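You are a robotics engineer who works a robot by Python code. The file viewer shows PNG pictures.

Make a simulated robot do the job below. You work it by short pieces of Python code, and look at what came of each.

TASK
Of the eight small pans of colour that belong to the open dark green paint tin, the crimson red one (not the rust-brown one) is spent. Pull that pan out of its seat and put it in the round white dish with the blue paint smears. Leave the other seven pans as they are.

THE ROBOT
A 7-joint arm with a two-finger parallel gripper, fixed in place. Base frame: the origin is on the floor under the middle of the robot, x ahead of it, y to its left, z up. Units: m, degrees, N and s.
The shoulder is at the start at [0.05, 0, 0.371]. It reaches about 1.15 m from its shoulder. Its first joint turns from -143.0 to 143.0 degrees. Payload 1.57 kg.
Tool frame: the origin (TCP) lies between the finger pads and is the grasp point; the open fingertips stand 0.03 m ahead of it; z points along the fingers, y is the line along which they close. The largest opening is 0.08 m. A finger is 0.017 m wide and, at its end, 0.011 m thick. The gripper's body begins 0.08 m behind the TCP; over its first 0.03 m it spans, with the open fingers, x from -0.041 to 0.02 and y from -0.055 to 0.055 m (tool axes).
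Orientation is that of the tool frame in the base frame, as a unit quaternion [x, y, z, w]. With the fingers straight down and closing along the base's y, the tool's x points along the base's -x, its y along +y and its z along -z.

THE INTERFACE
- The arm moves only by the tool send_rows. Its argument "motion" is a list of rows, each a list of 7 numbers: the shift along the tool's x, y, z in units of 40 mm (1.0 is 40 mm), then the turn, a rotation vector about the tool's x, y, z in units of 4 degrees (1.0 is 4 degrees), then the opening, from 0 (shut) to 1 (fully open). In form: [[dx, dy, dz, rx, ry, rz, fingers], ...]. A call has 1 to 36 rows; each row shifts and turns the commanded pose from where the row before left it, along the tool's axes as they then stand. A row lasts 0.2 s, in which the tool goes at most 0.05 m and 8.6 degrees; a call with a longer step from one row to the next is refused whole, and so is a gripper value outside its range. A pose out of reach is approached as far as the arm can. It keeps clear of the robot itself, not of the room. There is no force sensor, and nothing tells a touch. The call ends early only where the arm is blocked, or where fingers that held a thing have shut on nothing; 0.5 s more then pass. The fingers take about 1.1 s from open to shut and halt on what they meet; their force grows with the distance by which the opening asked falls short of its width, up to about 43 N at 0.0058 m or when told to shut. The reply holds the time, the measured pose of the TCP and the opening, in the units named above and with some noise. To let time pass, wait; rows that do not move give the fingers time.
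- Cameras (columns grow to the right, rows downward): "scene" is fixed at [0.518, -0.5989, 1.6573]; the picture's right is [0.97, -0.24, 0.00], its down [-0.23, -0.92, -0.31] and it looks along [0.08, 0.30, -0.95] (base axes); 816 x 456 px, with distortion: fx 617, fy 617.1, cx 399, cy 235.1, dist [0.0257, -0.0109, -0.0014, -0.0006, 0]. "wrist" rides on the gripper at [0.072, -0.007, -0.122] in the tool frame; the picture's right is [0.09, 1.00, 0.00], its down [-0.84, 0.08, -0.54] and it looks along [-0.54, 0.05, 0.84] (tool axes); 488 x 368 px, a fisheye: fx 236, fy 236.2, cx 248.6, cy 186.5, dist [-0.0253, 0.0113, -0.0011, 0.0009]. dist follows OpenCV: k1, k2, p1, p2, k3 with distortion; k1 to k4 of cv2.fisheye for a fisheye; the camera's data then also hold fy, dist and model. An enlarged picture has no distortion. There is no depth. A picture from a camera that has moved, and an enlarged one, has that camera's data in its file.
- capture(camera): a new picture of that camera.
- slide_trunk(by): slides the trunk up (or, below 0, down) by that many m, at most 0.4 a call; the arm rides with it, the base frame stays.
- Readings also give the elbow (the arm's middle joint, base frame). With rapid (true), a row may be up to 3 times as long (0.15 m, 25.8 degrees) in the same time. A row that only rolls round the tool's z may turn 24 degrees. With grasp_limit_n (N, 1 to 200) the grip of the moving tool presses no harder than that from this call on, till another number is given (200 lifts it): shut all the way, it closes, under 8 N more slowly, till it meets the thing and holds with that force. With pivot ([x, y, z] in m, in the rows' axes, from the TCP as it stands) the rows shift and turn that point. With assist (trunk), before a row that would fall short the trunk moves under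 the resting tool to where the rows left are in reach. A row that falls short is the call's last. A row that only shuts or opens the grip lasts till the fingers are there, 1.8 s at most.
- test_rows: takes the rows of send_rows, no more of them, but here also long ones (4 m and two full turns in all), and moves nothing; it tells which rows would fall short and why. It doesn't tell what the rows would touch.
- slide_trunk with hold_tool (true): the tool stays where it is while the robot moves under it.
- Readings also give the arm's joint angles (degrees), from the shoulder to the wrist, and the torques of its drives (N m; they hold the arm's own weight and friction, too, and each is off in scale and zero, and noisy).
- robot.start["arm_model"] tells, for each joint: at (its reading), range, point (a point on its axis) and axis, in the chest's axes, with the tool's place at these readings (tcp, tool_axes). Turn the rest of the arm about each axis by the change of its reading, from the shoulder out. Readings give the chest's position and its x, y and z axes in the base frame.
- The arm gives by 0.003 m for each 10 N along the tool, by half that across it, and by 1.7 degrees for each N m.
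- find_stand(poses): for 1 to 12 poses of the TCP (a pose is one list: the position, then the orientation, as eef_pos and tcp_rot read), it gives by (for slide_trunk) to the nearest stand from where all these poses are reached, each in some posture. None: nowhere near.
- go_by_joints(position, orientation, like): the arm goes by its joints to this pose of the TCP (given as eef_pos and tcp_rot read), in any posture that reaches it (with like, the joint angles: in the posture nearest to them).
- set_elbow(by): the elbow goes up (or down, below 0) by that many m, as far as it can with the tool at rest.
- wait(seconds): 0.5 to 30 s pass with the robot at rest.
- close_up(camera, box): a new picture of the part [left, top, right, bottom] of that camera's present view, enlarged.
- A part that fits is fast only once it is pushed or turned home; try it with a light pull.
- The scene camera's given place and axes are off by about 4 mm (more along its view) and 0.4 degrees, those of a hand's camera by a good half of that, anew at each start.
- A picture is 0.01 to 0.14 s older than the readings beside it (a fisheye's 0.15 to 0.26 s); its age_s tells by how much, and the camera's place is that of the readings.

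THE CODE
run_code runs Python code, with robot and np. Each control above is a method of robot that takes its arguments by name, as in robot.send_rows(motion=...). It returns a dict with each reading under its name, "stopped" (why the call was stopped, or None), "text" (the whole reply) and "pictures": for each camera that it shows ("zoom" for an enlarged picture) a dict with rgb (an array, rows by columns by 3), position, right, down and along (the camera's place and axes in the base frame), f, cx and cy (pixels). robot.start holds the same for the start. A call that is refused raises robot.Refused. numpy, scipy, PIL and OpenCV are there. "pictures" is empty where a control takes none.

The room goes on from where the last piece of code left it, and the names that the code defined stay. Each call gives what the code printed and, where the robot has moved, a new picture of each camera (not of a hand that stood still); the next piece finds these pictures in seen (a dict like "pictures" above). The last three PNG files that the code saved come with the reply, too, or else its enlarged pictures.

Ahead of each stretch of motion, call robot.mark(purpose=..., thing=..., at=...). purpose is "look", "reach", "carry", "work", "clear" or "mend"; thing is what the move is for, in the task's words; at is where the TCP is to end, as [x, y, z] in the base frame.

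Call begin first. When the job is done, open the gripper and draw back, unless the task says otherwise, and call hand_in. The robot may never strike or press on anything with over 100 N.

Request:
begin()

```text
The code runs in /workdir/runs/start0.
clock: 0.0
eef_pos: [0.3953, -0.0288, 0.7378]
tcp_rot: [0.0, 1.0, 0.001, 0.0]
width: 0.0798
joint angles: [12.6, -0.8, -3.8, 18.2, 8.1, 36.5, -10.2]
joint torques: [-0.12, -8.77, 1.44, -3.3, -0.01, 0.09, -0.01]
elbow: [0.1598, 0.0137, 0.9855]
trunk travel left (down, up): [-0.091, 0.119]
chest position: [-0.0004, 0.0001, 0.4547]
chest axes: [[1.0, 0.0, -0.0005], [0.0, 1.0, -0.001], [0.0005, 0.001, 1.0]]
at 0 s; pictures: scene, wrist
```

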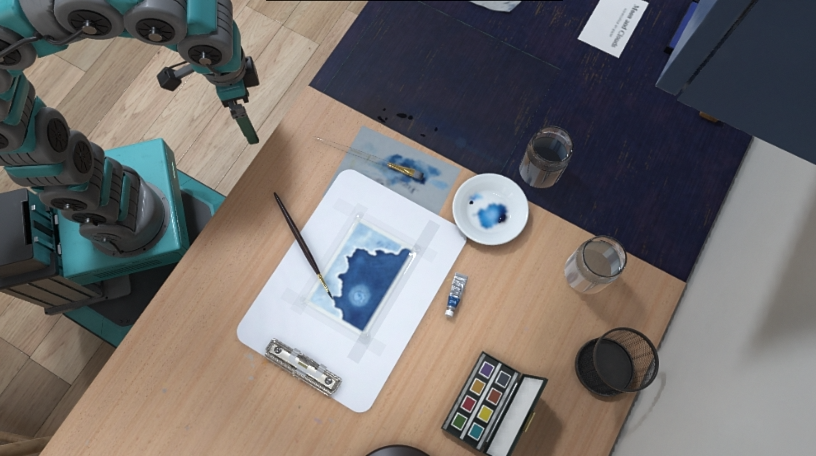

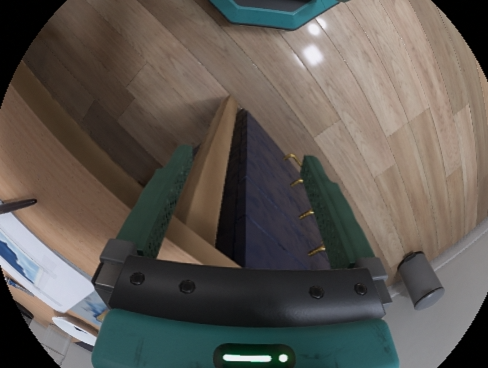

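```python
print(robot.start.keys())
for k,v in robot.start.items():
    if k not in('pictures',): print(k, v)
for c,p in robot.start['pictures'].items():
    print(c,{k:v for k,v in p.items() if k!='rgb'})
r=robot.close_up(camera='scene',box=[425,340,565,456])
z1=r['pictures']['zoom']
print({k:v for k,v in z1.items() if k!='rgb'}, z1['rgb'].shape)
r=robot.close_up(camera='scene',box=[430,150,560,260])
z2=r['pictures']['zoom']
print(r['text'])
```

```text
dict_keys(['stopped', 'text', 'clock', 'eef_pos', 'tcp_rot', 'width', 'joint angles', 'joint torques', 'elbow', 'trunk travel left (down, up)', 'chest position', 'chest axes', 'pictures', 'arm_model'])
stopped None
text clock: 0.0
eef_pos: [0.3953, -0.0288, 0.7378]
tcp_rot: [0.0, 1.0, 0.001, 0.0]
width: 0.0798
joint angles: [12.6, -0.8, -3.8, 18.2, 8.1, 36.5, -10.2]
joint torques: [-0.12, -8.77, 1.44, -3.3, -0.01, 0.09, -0.01]
elbow: [0.1598, 0.0137, 0.9855]
trunk travel left (down, up): [-0.091, 0.119]
chest position: [-0.0004, 0.0001, 0.4547]
chest axes: [[1.0, 0.0, -0.0005], [0.0, 1.0, -0.001], [0.0005, 0.001, 1.0]]
clock 0.0
eef_pos [0.3953, -0.0288, 0.7378]
tcp_rot [0.0, 1.0, 0.001, 0.0]
width 0.0798
joint angles [12.6, -0.8, -3.8, 18.2, 8.1, 36.5, -10.2]
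joint torques [-0.12, -8.77, 1.44, -3.3, -0.01, 0.09, -0.01]
elbow [0.1598, 0.0137, 0.9855]
trunk travel left (down, up) [-0.091, 0.119]
chest position [-0.0004, 0.0001, 0.4547]
chest axes [[1.0, 0.0, -0.0005], [0.0, 1.0, -0.001], [0.0005, 0.001, 1.0]]
arm_model {'at': [12.58, -0.8, -3.83, 18.18, 8.13, 36.49, -10.19], 'range': [[-141.0, 141.0], [-24.0, 37.0], [-36.0, 36.0], [-17.0, 37.0], [-164.0, 164.0], [-39.0, 39.0], [-172.0, 172.0]], 'point': [[0.0498, -0.0004, -0.0847], [0.0468, 0.0001, 0.1442], [0.0419, 0.0059, 0.2879], [0.1598, 0.0122, 0.5308], [0.2266, 0.0001, 0.5548], [0.3951, -0.03, 0.497], [0.3951, -0.0299, 0.437]], 'axis': [[0.0005, 0.001, -1.0], [0.6533, 2.928, 0.0031], [1.9503, -0.4352, 0.0838], [0.8852, 3.8649, -0.5285], [0.9277, -0.1668, 0.3339], [0.5297, 2.9529, 0.0035], [0.0006, 0.0011, -1.0]], 'slides': [False, False, False, False, False, False, False], 'tcp': [0.3952, -0.0298, 0.282], 'tool_axes': [[-1.0, -0.0003, -0.0006], [-0.0003, 1.0, 0.0011], [0.0006, 0.0011, -1.0]]}
scene {'position': array([ 0.518 , -0.5989,  1.6573]), 'right': array([ 0.9698, -0.2437,  0.    ]), 'down': array([-0.2317, -0.9218, -0.3107]), 'along': array([ 0.0757,  0.3013, -0.9505]), 'f': 617.0, 'cx': 399.0, 'cy': 235.1, 'fy': 617.1, 'dist': array([ 0.0257, -0.0109, -0.0014, -0.0006,  0.    ]), 'model': 'radial', 'age_s': 0.1}
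wrist {'position': array([ 0.3246, -0.0347,  0.8584]), 'right': array([-0.0923,  0.9957, -0.001 ]), 'down': array([0.8376, 0.0782, 0.5406]), 'along': array([ 0.5384,  0.0491, -0.8413]), 'f': 236.0, 'cx': 248.6, 'cy': 186.5, 'fy': 236.2, 'dist': array([-0.0253,  0.0113, -0.0011,  0.0009]), 'model': 'fisheye', 'age_s': 0.184}
{'position': array([ 0.518 , -0.5989,  1.6573]), 'right': array([ 0.9698, -0.2437,  0.    ]), 'down': array([-0.2317, -0.9218, -0.3107]), 'along': array([ 0.0757,  0.3013, -0.9505]), 'f': 2411.9, 'cx': 33.0, 'cy': -409.6, 'age_s': 0.1} (453, 816, 3)
4.12 times; it has an f, cx and cy of its own
at 0 s; pictures: 002_zoom.png, 003_zoom.png
```

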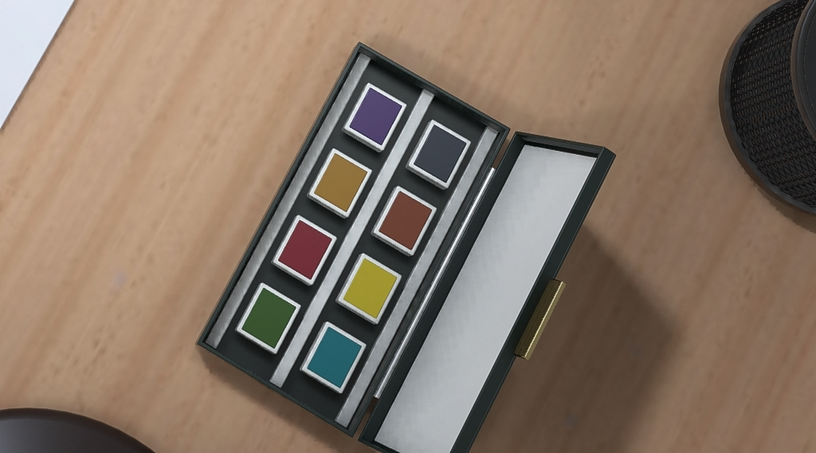

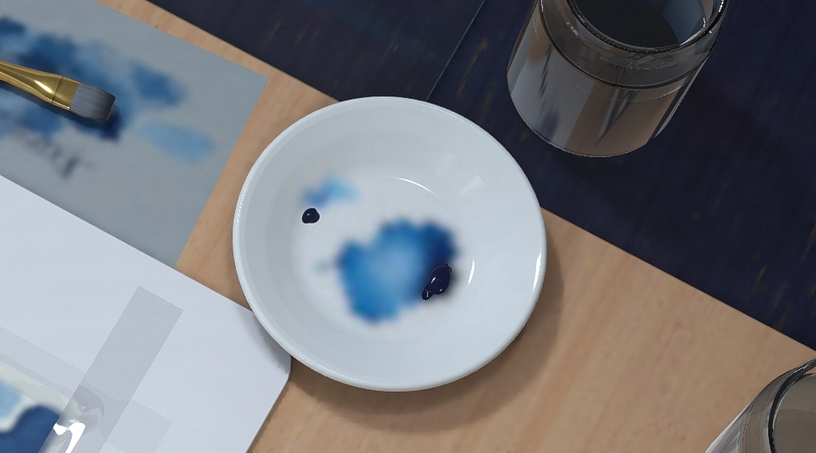

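```python
import cv2
from PIL import Image
r=robot.close_up(camera='scene',box=[440,375,500,435])
z3=r['pictures']['zoom']; print(r['text'])
r=robot.close_up(camera='wrist',box=[0,170,130,368])
z4=r['pictures']['zoom']; print(r['text'],{k:v for k,v in z4.items() if k!='rgb'})
r=robot.close_up(camera='scene',box=[230,60,560,330])
z5=r['pictures']['zoom']; print(r['text'])
```

```text
7.56 times; it has an f, cx and cy of its own
0.91 times; it has an f, cx and cy of its own {'position': array([ 0.3246, -0.0347,  0.8584]), 'right': array([-0.0923,  0.9957, -0.001 ]), 'down': array([0.8376, 0.0782, 0.5406]), 'along': array([ 0.5384,  0.0491, -0.8413]), 'f': 215.4, 'cx': 461.7, 'cy': 25.9, 'age_s': 0.184}
1.68 times; it has an f, cx and cy of its own
at 0 s; pictures: 004_zoom.png, 005_zoom.png, 006_zoom.png
```

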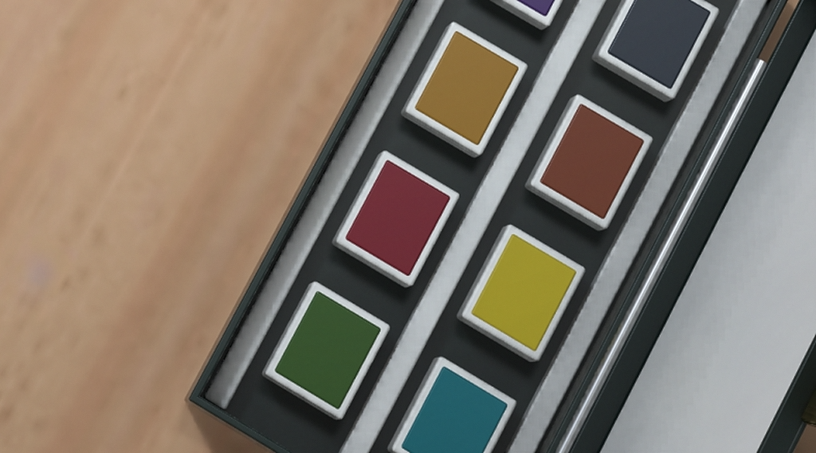

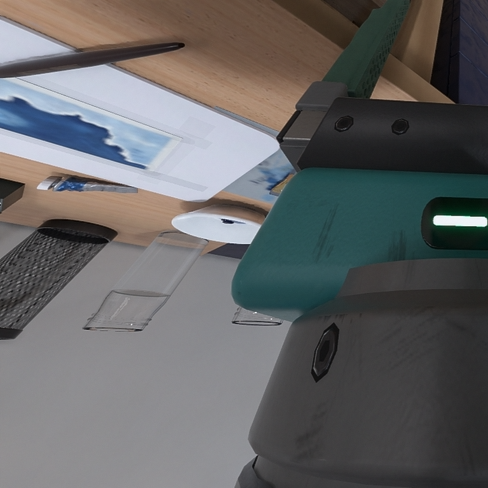

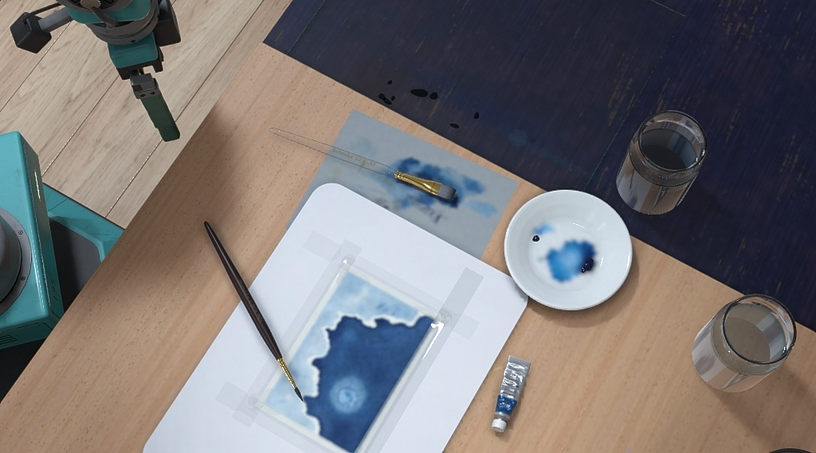

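```python
def ray(p,u,v):
    if 'dist' in p and p.get('model')=='fisheye':
        K=np.array([[p['f'],0,p['cx']],[0,p['fy'],p['cy']],[0,0,1]])
        x,y=cv2.fisheye.undistortPoints(np.array([[[u,v]]],float),K,np.array(p['dist'],float))[0,0]
    elif 'dist' in p:
        K=np.array([[p['f'],0,p['cx']],[0,p['fy'],p['cy']],[0,0,1]])
        x,y=cv2.undistortPoints(np.array([[[u,v]]],float),K,np.array(p['dist'],float))[0,0]
    else:
        x=(u-p['cx'])/p['f']; y=(v-p['cy'])/p['f']
    d=x*np.array(p['right'])+y*np.array(p['down'])+np.array(p['along'])
    return np.array(p['position'],float), d/np.linalg.norm(d)
def tri(*rs):
    A=np.zeros((3,3));b=np.zeros(3)
    for o,d in rs:
        M=np.eye(3)-np.outer(d,d);A+=M;b+=M@o
    x=np.linalg.solve(A,b)
    return x,[round(float(np.linalg.norm(np.cross(x-o,d))),4) for o,d in rs]
def onz(p,u,v,z):
    o,d=ray(p,u,v); return o+d*(z-o[2])/d[2]
np.set_printoptions(precision=4,suppress=True)
for n,a,b in [('brush',(184,45),(206,222)),('paint corner',(150,168),(436,320)),('paint corner2',(171,138),(351,273)),('cap',(42,185),(499,427)),('blob',(227,221),(588,266))]:
    print(n,tri(ray(z4,*a),ray(z5,*b)))
r=robot.close_up(camera='wrist',box=[0,250,110,350])
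z6=r['pictures']['zoom']; print(r['text'])
r=robot.close_up(camera='scene',box=[300,400,500,456])
r=robot.close_up(camera='scene',box=[540,0,816,300])
```

```text
brush (array([ 0.419 , -0.1963,  0.7545]), [0.0016, 0.0016])
paint corner (array([ 0.6035, -0.3404,  0.7482]), [0.0003, 0.0003])
paint corner2 (array([ 0.538, -0.278,  0.75 ]), [0.0001, 0.0001])
cap (array([ 0.6304, -0.4522,  0.7582]), [0.0011, 0.0011])
blob (array([ 0.7512, -0.3272,  0.7524]), [0.0019, 0.0019])
1.13 times; it has an f, cx and cy of its own
at 0 s; pictures: 007_zoom.png, 008_zoom.png, 009_zoom.png
```

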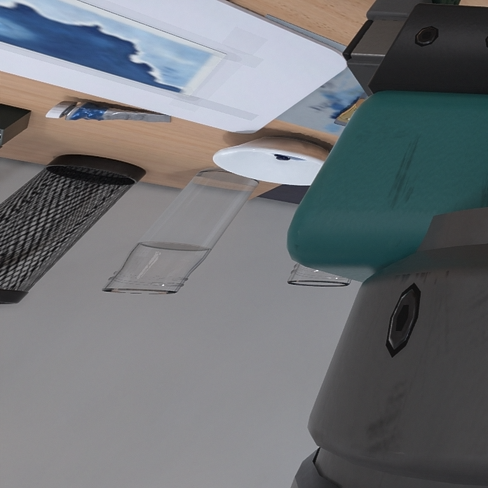

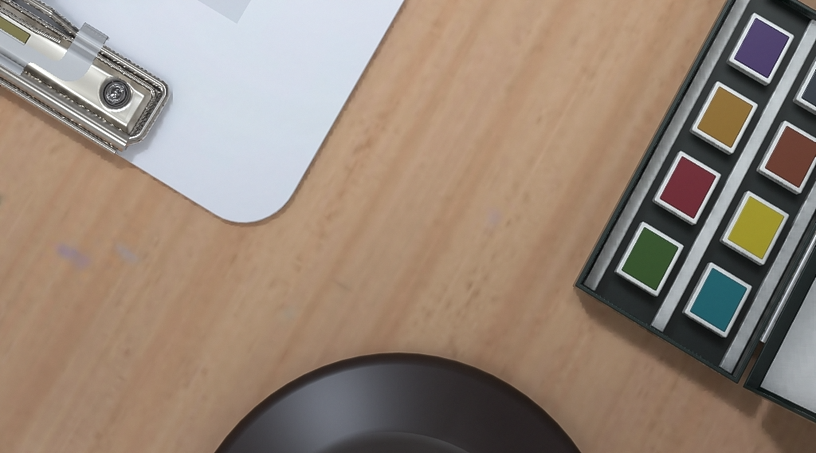

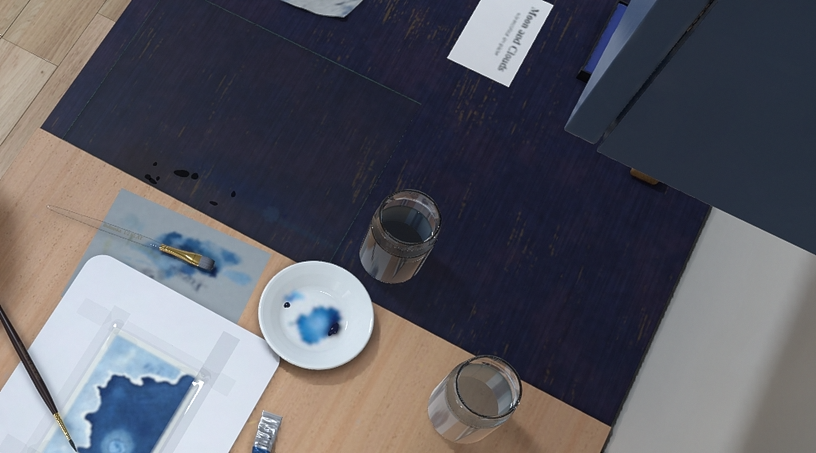

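```python
zt=0.765
c3={'red':[(385,150),(460,194),(411,287),(333,243)],'ochre':[(453,22),(528,65),(478,157),(402,113)],'green':[(314,281),(390,326),(340,420),(263,374)],'yellow':[(509,225),(585,268),(536,361),(459,317)]}
for n,cs in c3.items():
    P=np.array([onz(z3,*c,zt) for c in cs]); print(n,P.mean(0),[round(np.linalg.norm(P[i]-P[(i+1)%4]),4) for i in range(4)],[round(np.degrees(np.arctan2(*(P[(i+1)%4]-P[i])[1::-1])),1) for i in range(4)])
for c in [(360,42),(510,130),(355,436),(197,344),(517,133),(615,151),(565,283),(527,360)]:
    print(c,onz(z1,*c,zt))
for c in [(233,240),(547,250),(390,96),(395,391),(390,243)]:
    print('dish',onz(z2,*c,0.77))
S=robot.start['pictures']['scene']
for c in [(309,85),(40,456),(686,282),(611,456),(400,445),(365,456),(432,456)]:
    print(c,onz(S,*c,0.746))
print([onz(S,400,445,z) for z in (0.8,0.9,1.0,1.1,1.2)])
r=robot.close_up(camera='wrist',box=[0,100,60,300])
r=robot.close_up(camera='scene',box=[0,330,200,456])
r=robot.close_up(camera='scene',box=[350,420,450,456])
```

```text
red [ 0.6228 -0.5801  0.765 ] [np.float64(0.0157), np.float64(0.0192), np.float64(0.0161), np.float64(0.0195)] [np.float64(-44.2), np.float64(-134.4), np.float64(136.9), np.float64(44.5)]
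ochre [ 0.6415 -0.5608  0.765 ] [np.float64(0.0158), np.float64(0.0194), np.float64(0.0159), np.float64(0.0194)] [np.float64(-43.9), np.float64(-135.1), np.float64(136.0), np.float64(44.4)]
green [ 0.6038 -0.5994  0.765 ] [np.float64(0.0158), np.float64(0.0191), np.float64(0.016), np.float64(0.0191)] [np.float64(-44.2), np.float64(-134.6), np.float64(135.8), np.float64(44.9)]
yellow [ 0.6414 -0.5984  0.765 ] [np.float64(0.0157), np.float64(0.0191), np.float64(0.0158), np.float64(0.0191)] [np.float64(-43.3), np.float64(-134.9), np.float64(136.6), np.float64(44.7)]
(360, 42) [ 0.6629 -0.5143  0.765 ]
(510, 130) [ 0.7067 -0.5579  0.765 ]
(355, 436) [ 0.6224 -0.6447  0.765 ]
(197, 344) [ 0.577  -0.6017  0.765 ]
(517, 133) [ 0.7088 -0.5595  0.765 ]
(615, 151) [ 0.7412 -0.5743  0.765 ]
(565, 283) [ 0.7094 -0.6136  0.765 ]
(527, 360) [ 0.6884 -0.6352  0.765 ]
dish [ 0.6787 -0.2958  0.77  ]
dish [ 0.791  -0.3281  0.77  ]
dish [ 0.7523 -0.2541  0.77  ]
dish [ 0.7203 -0.367   0.77  ]
dish [ 0.7351 -0.3112  0.77  ]
(309, 85) [ 0.5085 -0.0156  0.746 ]
(40, 456) [ 0.0322 -0.5008  0.746 ]
(686, 282) [ 0.9927 -0.4882  0.746 ]
(611, 456) [ 0.797  -0.6942  0.746 ]
(400, 445) [ 0.5168 -0.6094  0.746 ]
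(365, 456) [ 0.4662 -0.6115  0.746 ]
(432, 456) [ 0.5564 -0.6342  0.746 ]
[array([ 0.5169, -0.6088,  0.8   ]), array([ 0.517 , -0.6077,  0.9   ]), array([ 0.5172, -0.6065,  1.    ]), array([ 0.5173, -0.6053,  1.1   ]), array([ 0.5174, -0.6042,  1.2   ])]
at 0 s; pictures: 010_zoom.png, 011_zoom.png, 012_zoom.png
```

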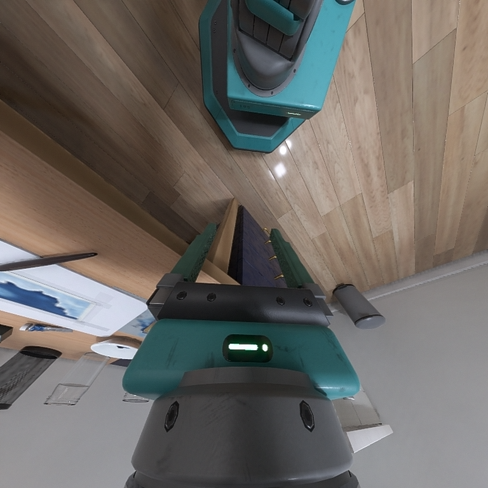

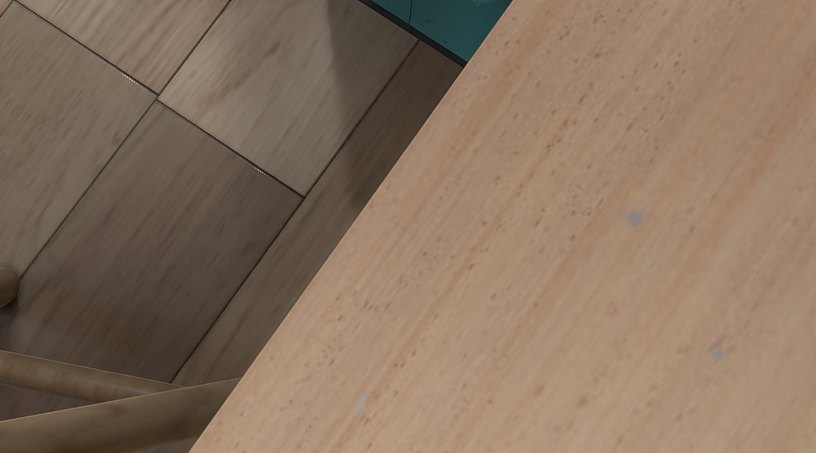

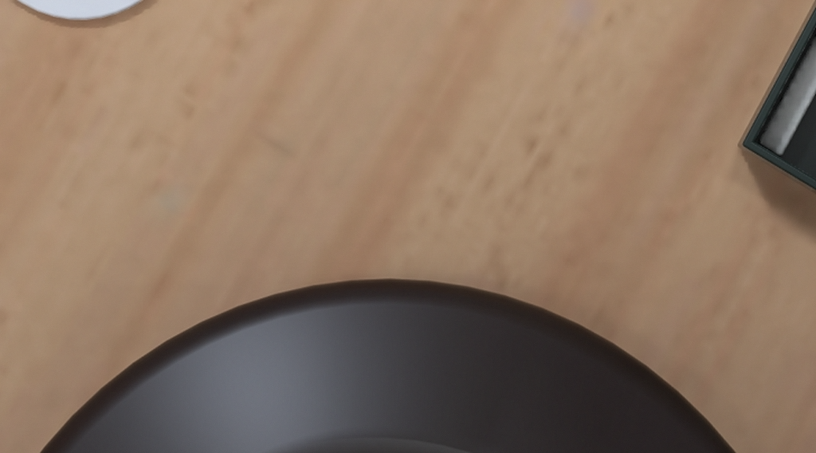

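```python
r=robot.close_up(camera='scene',box=[205,85,285,155]); zf=r['pictures']['zoom']; print(r['text'])
r=robot.close_up(camera='wrist',box=[130,125,230,225]); zl=r['pictures']['zoom']; print(r['text'])
r=robot.close_up(camera='wrist',box=[270,135,370,235]); zr=r['pictures']['zoom']; print(r['text'])
```

```text
6.48 times; it has an f, cx and cy of its own
4.22 times; it has an f, cx and cy of its own
4.22 times; it has an f, cx and cy of its own
at 0 s; pictures: 013_zoom.png, 014_zoom.png, 015_zoom.png
```

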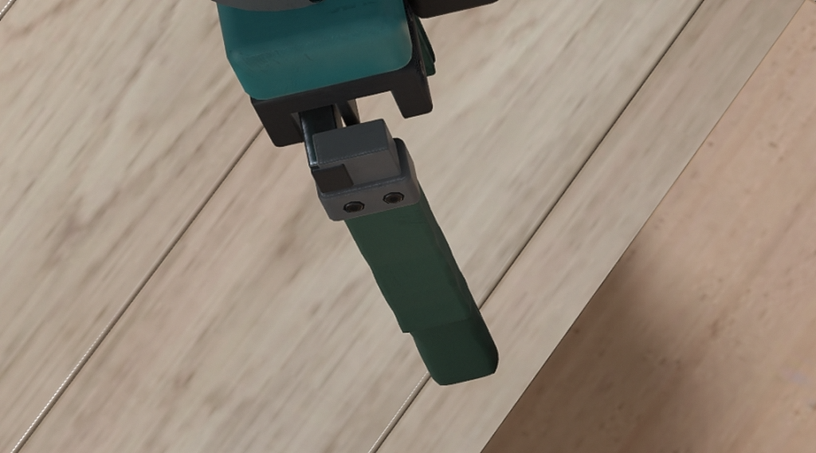

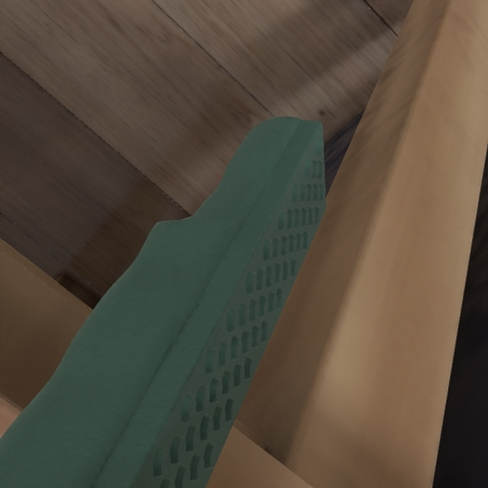

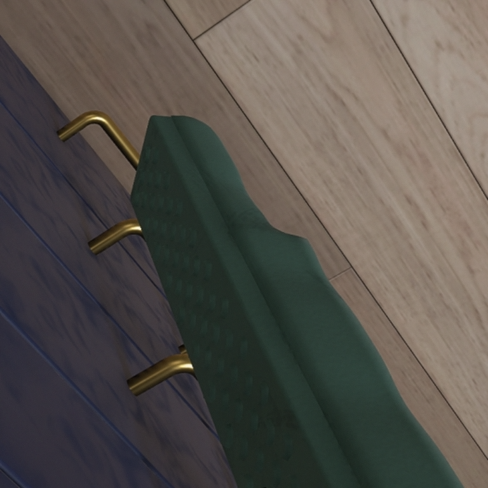

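```python
from scipy.spatial.transform import Rotation as Rot
p0=np.array(robot.start['eef_pos']); R0=Rot.from_quat(robot.start['tcp_rot']).as_matrix()
def toolpt(p,u,v,ax,val,p0=p0,R0=R0):
    o,d=ray(p,u,v); o=R0.T@(o-p0); d=R0.T@d
    return o+d*(val-o[ax])/d[ax]
print(R0.T@(zl['position']-p0))
for c in [(321,121),(302,119),(280,116),(262,122),(250,131),(235,157),(220,185),(194,217),(158,222),(120,280),(50,380)]:
    print('L',c,toolpt(zl,*c,0,0.0085)*1000)
print(toolpt(zl,321,121,1,-0.04),toolpt(zl,326,200,1,-0.04))
for c in [(151,116),(170,115),(190,117),(208,127),(222,145),(245,190),(272,227),(306,238),(370,340)]:
    print('R',c,toolpt(zr,*c,0,0.0085)*1000)
print(toolpt(zr,151,116,1,0.04),toolpt(zr,131,198,1,0.04))
for c in [(441,385),(497,373),(415,340),(403,332)]:
    print(toolpt(zf,*c,1,-0.045))
```

```text
[ 0.0707 -0.0057 -0.1206]
L (321, 121) [  8.5    -37.8723  21.5187]
L (302, 119) [  8.5    -40.7669  21.6472]
L (280, 116) [  8.5    -44.1794  22.0519]
L (262, 122) [  8.5    -46.1724  19.2608]
L (250, 131) [  8.5    -46.9945  15.689 ]
L (235, 157) [  8.5    -46.6441   6.6662]
L (220, 185) [  8.5    -46.163   -2.0332]
L (194, 217) [  8.5    -46.701  -11.0998]
L (158, 222) [  8.5    -50.43   -13.0606]
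L (120, 280) [  8.5    -49.958  -26.5416]
L (50, 380) [  8.5    -49.7205 -44.7643]
[ 0.0044 -0.04    0.0309] [-0.0106 -0.04    0.0321]
R (151, 116) [ 8.5    37.3867 20.9519]
R (170, 115) [ 8.5    40.6094 21.9664]
R (190, 117) [ 8.5    43.7659 21.868 ]
R (208, 127) [ 8.5    45.822  18.6822]
R (222, 145) [ 8.5    46.4102 12.6551]
R (245, 190) [ 8.5    45.9572 -1.1048]
R (272, 227) [  8.5     46.7521 -10.7287]
R (306, 238) [  8.5     50.5204 -12.8385]
R (370, 340) [  8.5     50.5183 -33.9358]
[0.0047 0.04   0.0295] [-0.0108  0.04    0.0295]
[ 0.0086 -0.045   0.0417]
[-0.0064 -0.045   0.042 ]
[ 0.0093 -0.045   0.0153]
[ 0.0111 -0.045   0.0099]
at 0 s; pictures: none, as the robot has not moved
```

```python
Rdown=np.array([[-1,0,0],[0,1,0],[0,0,-1.]])
U=np.array([np.cos(np.radians(45.5)),np.sin(np.radians(45.5)),0]); V=np.array([U[1],-U[0],0]); Z=np.array([0,0,1.])
def ori(yaw,lean=0,dirn=V):
    # lean: fingers point outward along dirn
    ax=np.cross(-Z,dirn); ax/=np.linalg.norm(ax)
    return Rot.from_rotvec(ax*np.radians(lean)).as_matrix()@Rot.from_euler('z',yaw,degrees=True).as_matrix()@Rdown
pan=np.array([0.6228,-0.5801,0.765])
for yaw in (45.5,-44.5,-134.5):
    for lean in (0,5,10,20,30,40):
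        R=ori(yaw,lean); q=Rot.from_matrix(R).as_quat()
        out=[]
        for h in (-0.006,0.03):
            p=pan+Z*h-R[:,2]*0.03
            r=robot.find_stand(poses=[list(map(float,p))+list(map(float,q))])
            out.append(r['text'])
        print(yaw,lean,out)
```

```text
45.5 0 ['by: None', 'by: None']
45.5 5 ['by: None', 'by: None']
45.5 10 ['by: None', 'by: None']
45.5 20 ['by: None', 'by: None']
45.5 30 ['by: None', 'by: None']
45.5 40 ['by: 0.1', 'by: 0.1']
-44.5 0 ['by: None', 'by: None']
-44.5 5 ['by: None', 'by: None']
-44.5 10 ['by: None', 'by: None']
-44.5 20 ['by: None', 'by: None']
-44.5 30 ['by: None', 'by: None']
-44.5 40 ['by: 0.1', 'by: 0.1']
-134.5 0 ['by: None', 'by: None']
-134.5 5 ['by: None', 'by: None']
-134.5 10 ['by: None', 'by: None']
-134.5 20 ['by: None', 'by: None']
-134.5 30 ['by: None', 'by: None']
-134.5 40 ['by: 0.1', 'by: 0.1']
at 0 s; pictures: scene, wrist
```

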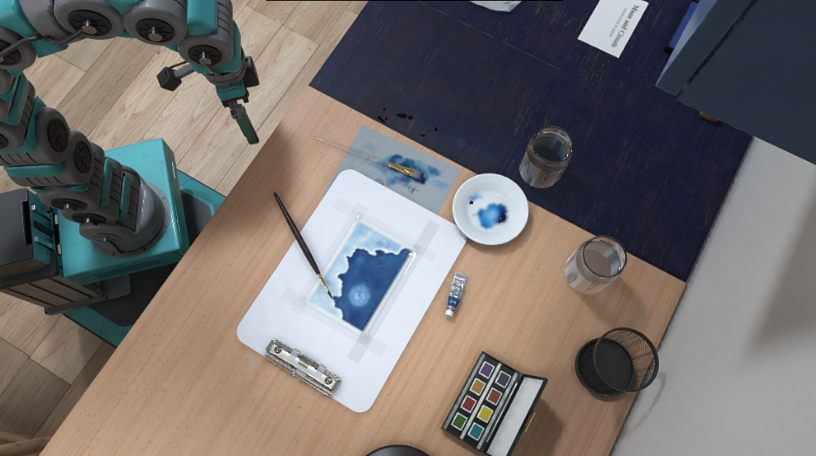

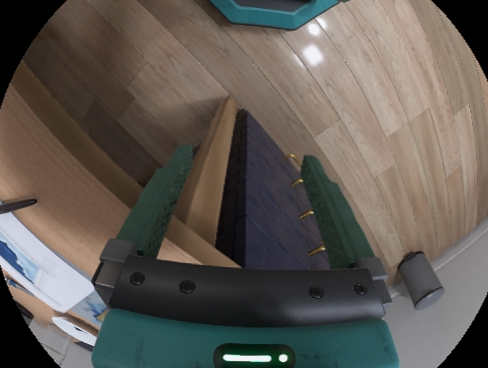

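```python
def fs(plist):
    return robot.find_stand(poses=[list(map(float,p))+list(map(float,Rot.from_matrix(R).as_quat())) for p,R in plist])['text']
for yaw in (-44.5,135.5):
    for lean in (30,32,34,36,38,40,45,50,60,70):
        R=ori(yaw,lean)
        print(yaw,lean,[fs([(pan+Z*h-R[:,2]*0.03,R)]) for h in (0,0.02,0.05)])
AM=robot.start['arm_model']
def fk(q,trunk=0,pts=False):
    T=np.eye(4); P=[]
    for i in range(7):
        a=np.array(AM['axis'][i]); p=np.array(AM['point'][i])
        P.append((T@np.r_[p,1])[:3])
        Rr=Rot.from_rotvec(a*np.radians(q[i]-AM['at'][i])).as_matrix()
        M=np.eye(4);M[:3,:3]=Rr;M[:3,3]=p-Rr@p
        T=T@M
    c=np.array([0,0,0.4547+trunk])
    pos=(T@np.r_[AM['tcp'],1])[:3]+c
    Rt=T[:3,:3]@np.array(AM['tool_axes']).T
    return (pos,Rt,np.array(P)+c) if pts else (pos,Rt)
from scipy.optimize import least_squares
lo,hi=np.array(AM['range']).T
def ik(p,R,trunk,q0=None):
    q0=np.array(AM['at']) if q0 is None else q0
    def f(q):
        a,b=fk(q,trunk); return np.r_[(a-p)*1000,Rot.from_matrix(b@R.T).as_rotvec()*300,(q-q0)*1e-3]
    s=least_squares(f,np.clip(q0,lo+.01,hi-.01),bounds=(lo,hi)); return s.x,np.linalg.norm(s.fun[:6])
for lean in (0,10,20,25,30,35,40,45):
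    R=ori(-44.5,lean); q,e=ik(pan-R[:,2]*0.03,R,0.119,np.array([45,10,0,5,0,20,0.])); print(lean,q.round(1),round(e,1))
print(fk(q,0.119,True)[2])
```

```text
-44.5 30 ['by: None', 'by: None', 'by: None']
-44.5 32 ['by: None', 'by: None', 'by: None']
-44.5 34 ['by: 0.1', 'by: None', 'by: None']
-44.5 36 ['by: 0.1', 'by: 0.1', 'by: None']
-44.5 38 ['by: 0.1', 'by: 0.1', 'by: None']
-44.5 40 ['by: 0.1', 'by: 0.1', 'by: 0.1']
-44.5 45 ['by: 0.1', 'by: 0.1', 'by: 0.1']
-44.5 50 ['by: 0.1', 'by: 0.1', 'by: 0.1']
-44.5 60 ['by: 0.1', 'by: 0.1', 'by: 0.1']
-44.5 70 ['by: 0.0', 'by: 0.1', 'by: 0.1']
135.5 30 ['by: None', 'by: None', 'by: None']
135.5 32 ['by: None', 'by: None', 'by: None']
135.5 34 ['by: 0.1', 'by: None', 'by: None']
135.5 36 ['by: 0.1', 'by: 0.1', 'by: None']
135.5 38 ['by: 0.1', 'by: 0.1', 'by: None']
135.5 40 ['by: 0.1', 'by: 0.1', 'by: 0.1']
135.5 45 ['by: 0.1', 'by: 0.1', 'by: 0.1']
135.5 50 ['by: 0.1', 'by: 0.1', 'by: 0.1']
135.5 60 ['by: 0.1', 'by: 0.1', 'by: 0.1']
135.5 70 ['by: 0.0', 'by: 0.1', 'by: 0.1']
0 [47.1 17.1 -0.8 -2.2  1.1 39.  -0.6] 183.2
10 [47.2 17.2 -0.7 -2.4  1.2 37.2 -0.6] 148.6
20 [47.2 17.2 -0.7 -2.4  1.4 35.1 -0.6] 114.1
25 [47.2 17.3 -0.7 -2.4  1.4 34.  -0.6] 97.0
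30 [47.3 17.4 -0.7 -2.4  1.5 32.9 -0.6] 80.1
35 [47.3 17.5 -0.7 -2.4  1.6 31.8 -0.6] 63.4
40 [47.3 17.7 -0.7 -2.4  1.6 30.6 -0.6] 46.9
45 [47.3 17.9 -0.7 -2.4  1.7 29.3 -0.7] 30.9
[[ 0.0498 -0.0004  0.489 ]
 [ 0.0477  0.0016  0.7179]
 [ 0.1297 -0.0805  0.803 ]
 [ 0.3147 -0.2726  0.8453]
 [ 0.3498 -0.3084  0.897 ]
 [ 0.4763 -0.435   0.9215]
 [ 0.5081 -0.4664  0.8814]]
at 0 s; pictures: scene, wrist
```

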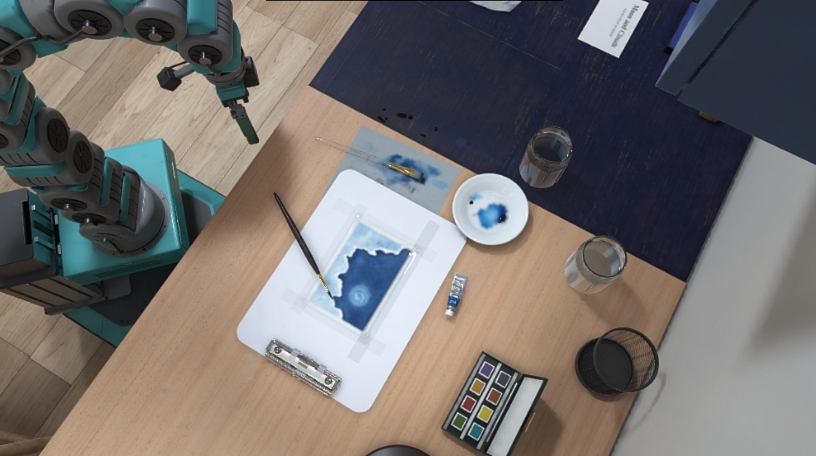

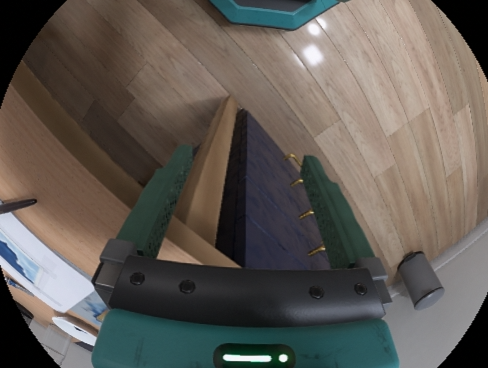

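```python
r=robot.close_up(camera='scene',box=[0,0,280,280]); za=r['pictures']['zoom']
r=robot.close_up(camera='wrist',box=[0,265,40,305]); zb=r['pictures']['zoom']; print(r['text'])
for c in [(30,111),(28,126),(0,104),(0,148),(4,128)]:
    print(c,tri(ray(z6,*c),ray(z1,360,42)),tri(ray(z6,*c),ray(z1,510,130)))
def mkrows(p,R,poses,g):
    rows=[]
    gs=g if hasattr(g,'__len__') else [g]*len(poses)
    for (p2,R2),gg in zip(poses,gs):
        rows.append([float(x) for x in np.r_[R.T@(p2-p)/0.04,np.degrees(Rot.from_matrix(R.T@R2).as_rotvec())/4,gg]])
        p,R=p2,R2
    return rows
R=ori(-44.5,45)
r=robot.test_rows(motion=mkrows(p0,R0,[(pan+Z*(0.03-0.115)-R[:,2]*0.06,R)],1.0)); print(r)
```

```text
1.26 times; it has an f, cx and cy of its own
(30, 111) (array([ 0.6633, -0.5142,  0.7479]), [0.0027, 0.0027]) (array([ 0.7044, -0.5617,  0.7375]), [0.0093, 0.0093])
(28, 126) (array([ 0.6666, -0.5119,  0.7558]), [0.0026, 0.0026]) (array([ 0.7078, -0.5589,  0.7462]), [0.0033, 0.0033])
(0, 104) (array([ 0.6552, -0.519 ,  0.7504]), [0.0116, 0.0116]) (array([ 0.6951, -0.5665,  0.7405]), [0.019, 0.019])
(0, 148) (array([ 0.666 , -0.5121,  0.7711]), [0.0048, 0.0048]) (array([ 0.7064, -0.5583,  0.7631]), [0.0008, 0.0008])
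(4, 128) (array([ 0.6621, -0.5148,  0.761 ]), [0.0017, 0.0017]) (array([ 0.7024, -0.5617,  0.7521]), [0.0081, 0.0081])
{'stopped': None, 'text': 'every row is in reach', 'every row is in reach': '', 'pictures': {}}
at 0 s; pictures: scene, wrist, 114_zoom.png, 115_zoom.png
```

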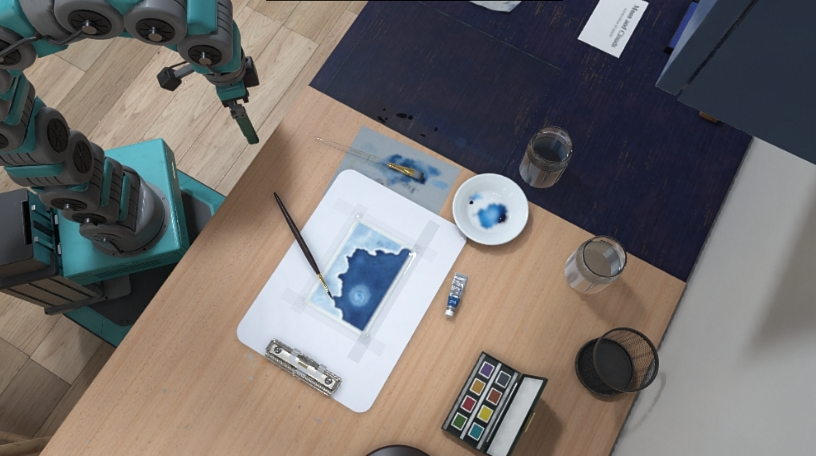

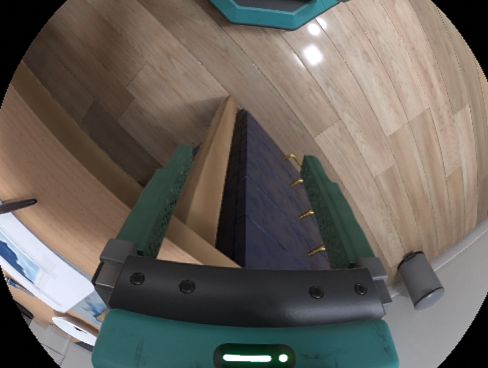

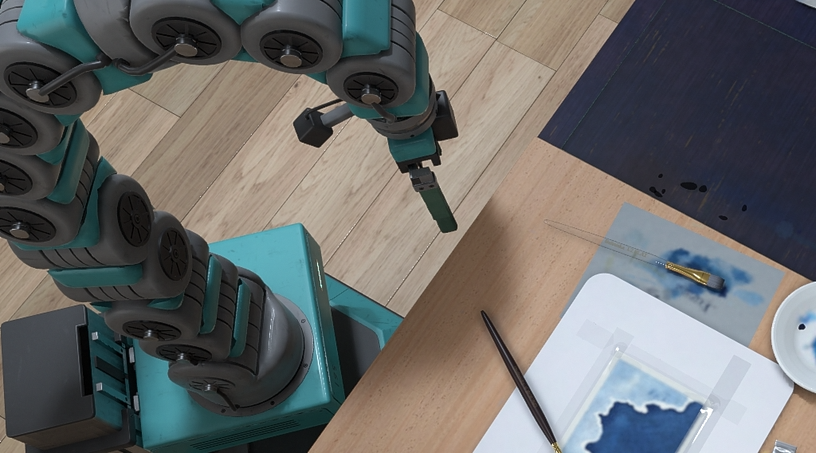

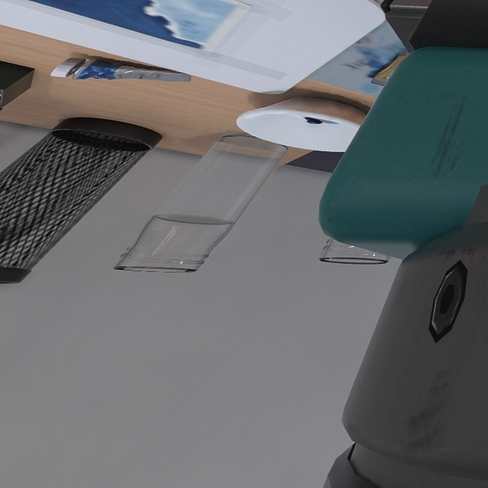

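```python
def chain(q,par,trunk=0):
    d,g34,d4,g45,g56,d6=par
    p=np.array([0.0498,-0.0004,-0.0847]); R=Rot.from_euler('z',-q[0],degrees=True).as_matrix(); pts=[p]; key=[p]
    def step(l):
        nonlocal p; p=p+R[:,2]*l; pts.append(p)
    def rot(ax,a):
        nonlocal R; R=R@Rot.from_euler(ax,a,degrees=True).as_matrix()
    step(0.229-2*d);rot('y',q[1]);step(d);rot('y',q[1]);step(d);rot('y',q[1]);key.append(p)
    step(0.072);rot('x',q[2]);step(0.072);rot('x',q[2]);key.append(p)
    step(g34);rot('y',q[3])
    for i in range(3): step(d4);rot('y',q[3])
    key.append(p); step(g45); rot('z',q[4]); key.append(p)
    step(g56);rot('y',q[5]);step(d6);rot('y',q[5]);step(d6);rot('y',q[5]);key.append(p)
    step(0.06);rot('z',q[6]);key.append(p);step(0.155);key.append(p)
    return np.array(key),np.array(pts)+[0,0,0.4547+trunk],R
tg=np.array(AM['point']+[AM['tcp']])
s=least_squares(lambda x:np.r_[(chain(AM['at'],x)[0]-tg).ravel(),(x-0.072)*1e-3],np.full(6,0.072)); par=s.x; print(par,np.abs(s.fun).max()); print(chain(AM['at'],par)[2])
def ik(p,R,trunk,q0=None):
    q0=np.array(AM['at']) if q0 is None else q0
    def f(q):
        _,P,b=chain(q,par,trunk); return np.r_[(P[-1]-p)*1000,Rot.from_matrix(b@R.T).as_rotvec()*300,(q-q0)*1e-3]
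    s=least_squares(f,np.clip(q0,lo+.01,hi-.01),bounds=(lo,hi)); return s.x,np.linalg.norm(s.fun[:6])
for lean in (25,28,30,32,35,40,45,55,65):
    R=ori(-44.5,lean); q,e=ik(pan-R[:,2]*0.03,R,0.117,np.array([45,10,0,5,0,20,0.])); P=chain(q,par,0.117)[1]
    print(lean,q.round(1),round(e,1),'z at table edge',np.interp(0.3736,P@V,P[:,2]).round(3))
for back in (0.04,0.08,0.1,0.12,0.14,0.16,0.18):
    for lean in (0,5,10,15,20,25):
        R=ori(-44.5,lean); q,e=ik(pan-V*back-R[:,2]*0.03,R,0.117,np.array([45,10,0,5,0,20,0.]))
        if e<1: print(back,lean,q.round(1)); break
```

```text
[0.0729 0.0716 0.072  0.072  0.0631 0.0719] 0.0006088703505396913
[[-1.     -0.0003  0.0009]
 [-0.0003  1.     -0.    ]
 [-0.0009 -0.     -1.    ]]
25 [45.5 22.   0.  -5.1  0.4 35.4 -0.8] 24.6 z at table edge 0.812
28 [45.5 22.   0.  -5.1  0.5 34.9 -0.8] 13.1 z at table edge 0.812
30 [45.5 22.   0.  -5.1  0.5 34.5 -0.8] 5.4 z at table edge 0.812
32 [45.3 20.1  0.1 -1.6  0.4 31.4 -1. ] 0.0 z at table edge 0.85
35 [45.2 17.3  0.2  3.3  0.4 26.6 -1.1] 0.0 z at table edge 0.902
40 [45.  14.8  0.4  7.9  0.3 21.3 -1.3] 0.0 z at table edge 0.943
45 [44.9 13.1  0.5 11.3  0.2 16.8 -1.4] 0.0 z at table edge 0.963
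55 [44.5 10.8  0.9 16.5 -0.2  8.8 -1.7] 0.0 z at table edge 0.977
65 [44.2  9.6  1.4 20.4 -1.2  1.5 -1.6] 0.0 z at table edge 0.97
0.04 25 [45.4 20.4  0.1 -3.3  0.4 35.7 -0.9]
0.08 20 [45.3 17.7  0.2  0.3  0.2 35.2 -1. ]
0.1 20 [45.2 15.1  0.2  4.3  0.1 32.5 -1.1]
0.12 15 [45.3 16.   0.2  2.3  0.1 36.  -1.1]
0.14 15 [45.3 13.9  0.2  5.5 -0.  33.8 -1.1]
0.16 10 [45.3 14.6  0.2  3.8 -0.  36.9 -1.1]
0.18 10 [45.3 12.7  0.2  6.6 -0.1 35.2 -1.1]
at 0 s; pictures: none, as the robot has not moved
```

```python
from scipy.spatial.transform import Slerp
def pose(r): return np.array(r['eef_pos']),Rot.from_quat(r['tcp_rot']).as_matrix()
def show(r): print({k:r[k] for k in ('stopped','clock','eef_pos','tcp_rot','width','joint angles','joint torques','trunk travel left (down, up)') if k in r})
def ease(n): 
    t=np.arange(1,n+1)/n; return (1-np.cos(np.pi*t))/2
def line(p,R,p2,R2,n):
    sl=Slerp([0,1],Rot.from_matrix([R,R2]))
    return [(p+(p2-p)*s,sl(min(s,1)).as_matrix()) for s in ease(n)]
R1=ori(-44.5,45); p1=pan-0.07*V+0.06*Z-R1[:,2]*0.03
print(p1,ik(p1,R1,0.117,np.array([45,10,0,5,0,20,0.])))
robot.mark(purpose='reach',thing='the crimson red pan',at=[float(x) for x in p1])
r=robot.slide_trunk(by=0.117); show(r)
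p,R=pose(r)
n=20
rows=mkrows(p,R,line(p,R,p1,R1,n),1+(0.022/0.08-1)*ease(n))
t=robot.test_rows(motion=rows); print(t['text'])
if 'every row' in t['text']:
    r=robot.send_rows(motion=rows); show(r); rA=r
    print(pose(r)[0]-p1,np.degrees(Rot.from_matrix(pose(r)[1]@R1.T).as_rotvec()))
```

```text
[ 0.5577 -0.5162  0.8462] (array([44.9152,  8.9105,  0.5601, 13.9653, -0.0727, 17.4701, -1.3129]), np.float64(1.778376972483198e-06))
{'stopped': None, 'clock': 1.9, 'eef_pos': [0.3949, -0.0267, 0.8536], 'tcp_rot': [0.0, 1.0, 0.0, 0.0], 'width': 0.0798, 'joint angles': [12.2, -0.8, -3.7, 18.2, 7.9, 36.4, -10.0], 'joint torques': [0.48, -8.01, 1.58, -2.99, -0.01, -0.07, 0.05], 'trunk travel left (down, up)': [-0.208, 0.002]}
every row is in reach
{'stopped': None, 'clock': 7.0, 'eef_pos': [0.5595, -0.5195, 0.8452], 'tcp_rot': [0.348, 0.855, -0.143, 0.355], 'width': 0.023, 'joint angles': [38.6, 8.9, 4.7, 13.7, -8.5, 17.7, 0.3], 'joint torques': [-0.76, -18.51, -2.28, -4.94, 0.03, -0.68, 0.1], 'trunk travel left (down, up)': [-0.208, 0.002]}
[ 0.0018 -0.0033 -0.001 ] [ 0.0784 -0.1291  0.2662]
at 7 s; pictures: scene, wrist
```

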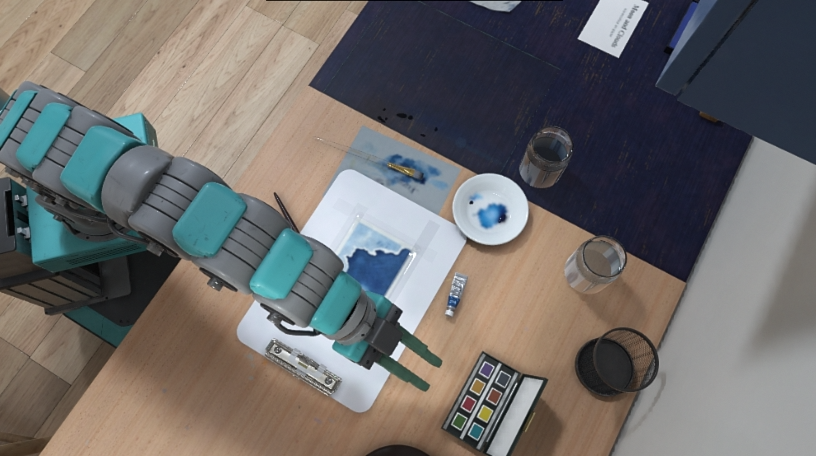

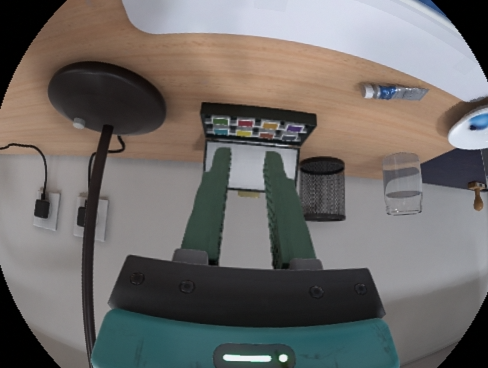

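```python
r=robot.close_up(camera='wrist',box=[195,70,325,200]); wA=r['pictures']['zoom']; print(r['text'],r.keys())
r=robot.close_up(camera='wrist',box=[210,90,280,160]); wA2=r['pictures']['zoom']; print(r['text'])
r=robot.close_up(camera='scene',box=[390,335,470,405]); sA=r['pictures']['zoom']; print(r['text'])
def save(p,name,s=2,box=None,rot=False):
    im=Image.fromarray(p['rgb'])
    if box: im=im.crop(box)
    im=im.resize((im.width*s,im.height*s),Image.BICUBIC)
    if rot: im=im.rotate(180)
    im.save(name)
save(wA,'a.png');save(wA2,'b.png');save(sA,'c.png')
```

```text
3.31 times; it has an f, cx and cy of its own dict_keys(['stopped', 'text', '3.31 times; it has an f, cx and cy of its own', 'pictures'])
6.33 times; it has an f, cx and cy of its own
6.48 times; it has an f, cx and cy of its own
at 7 s; pictures: a.png, b.png, c.png
```

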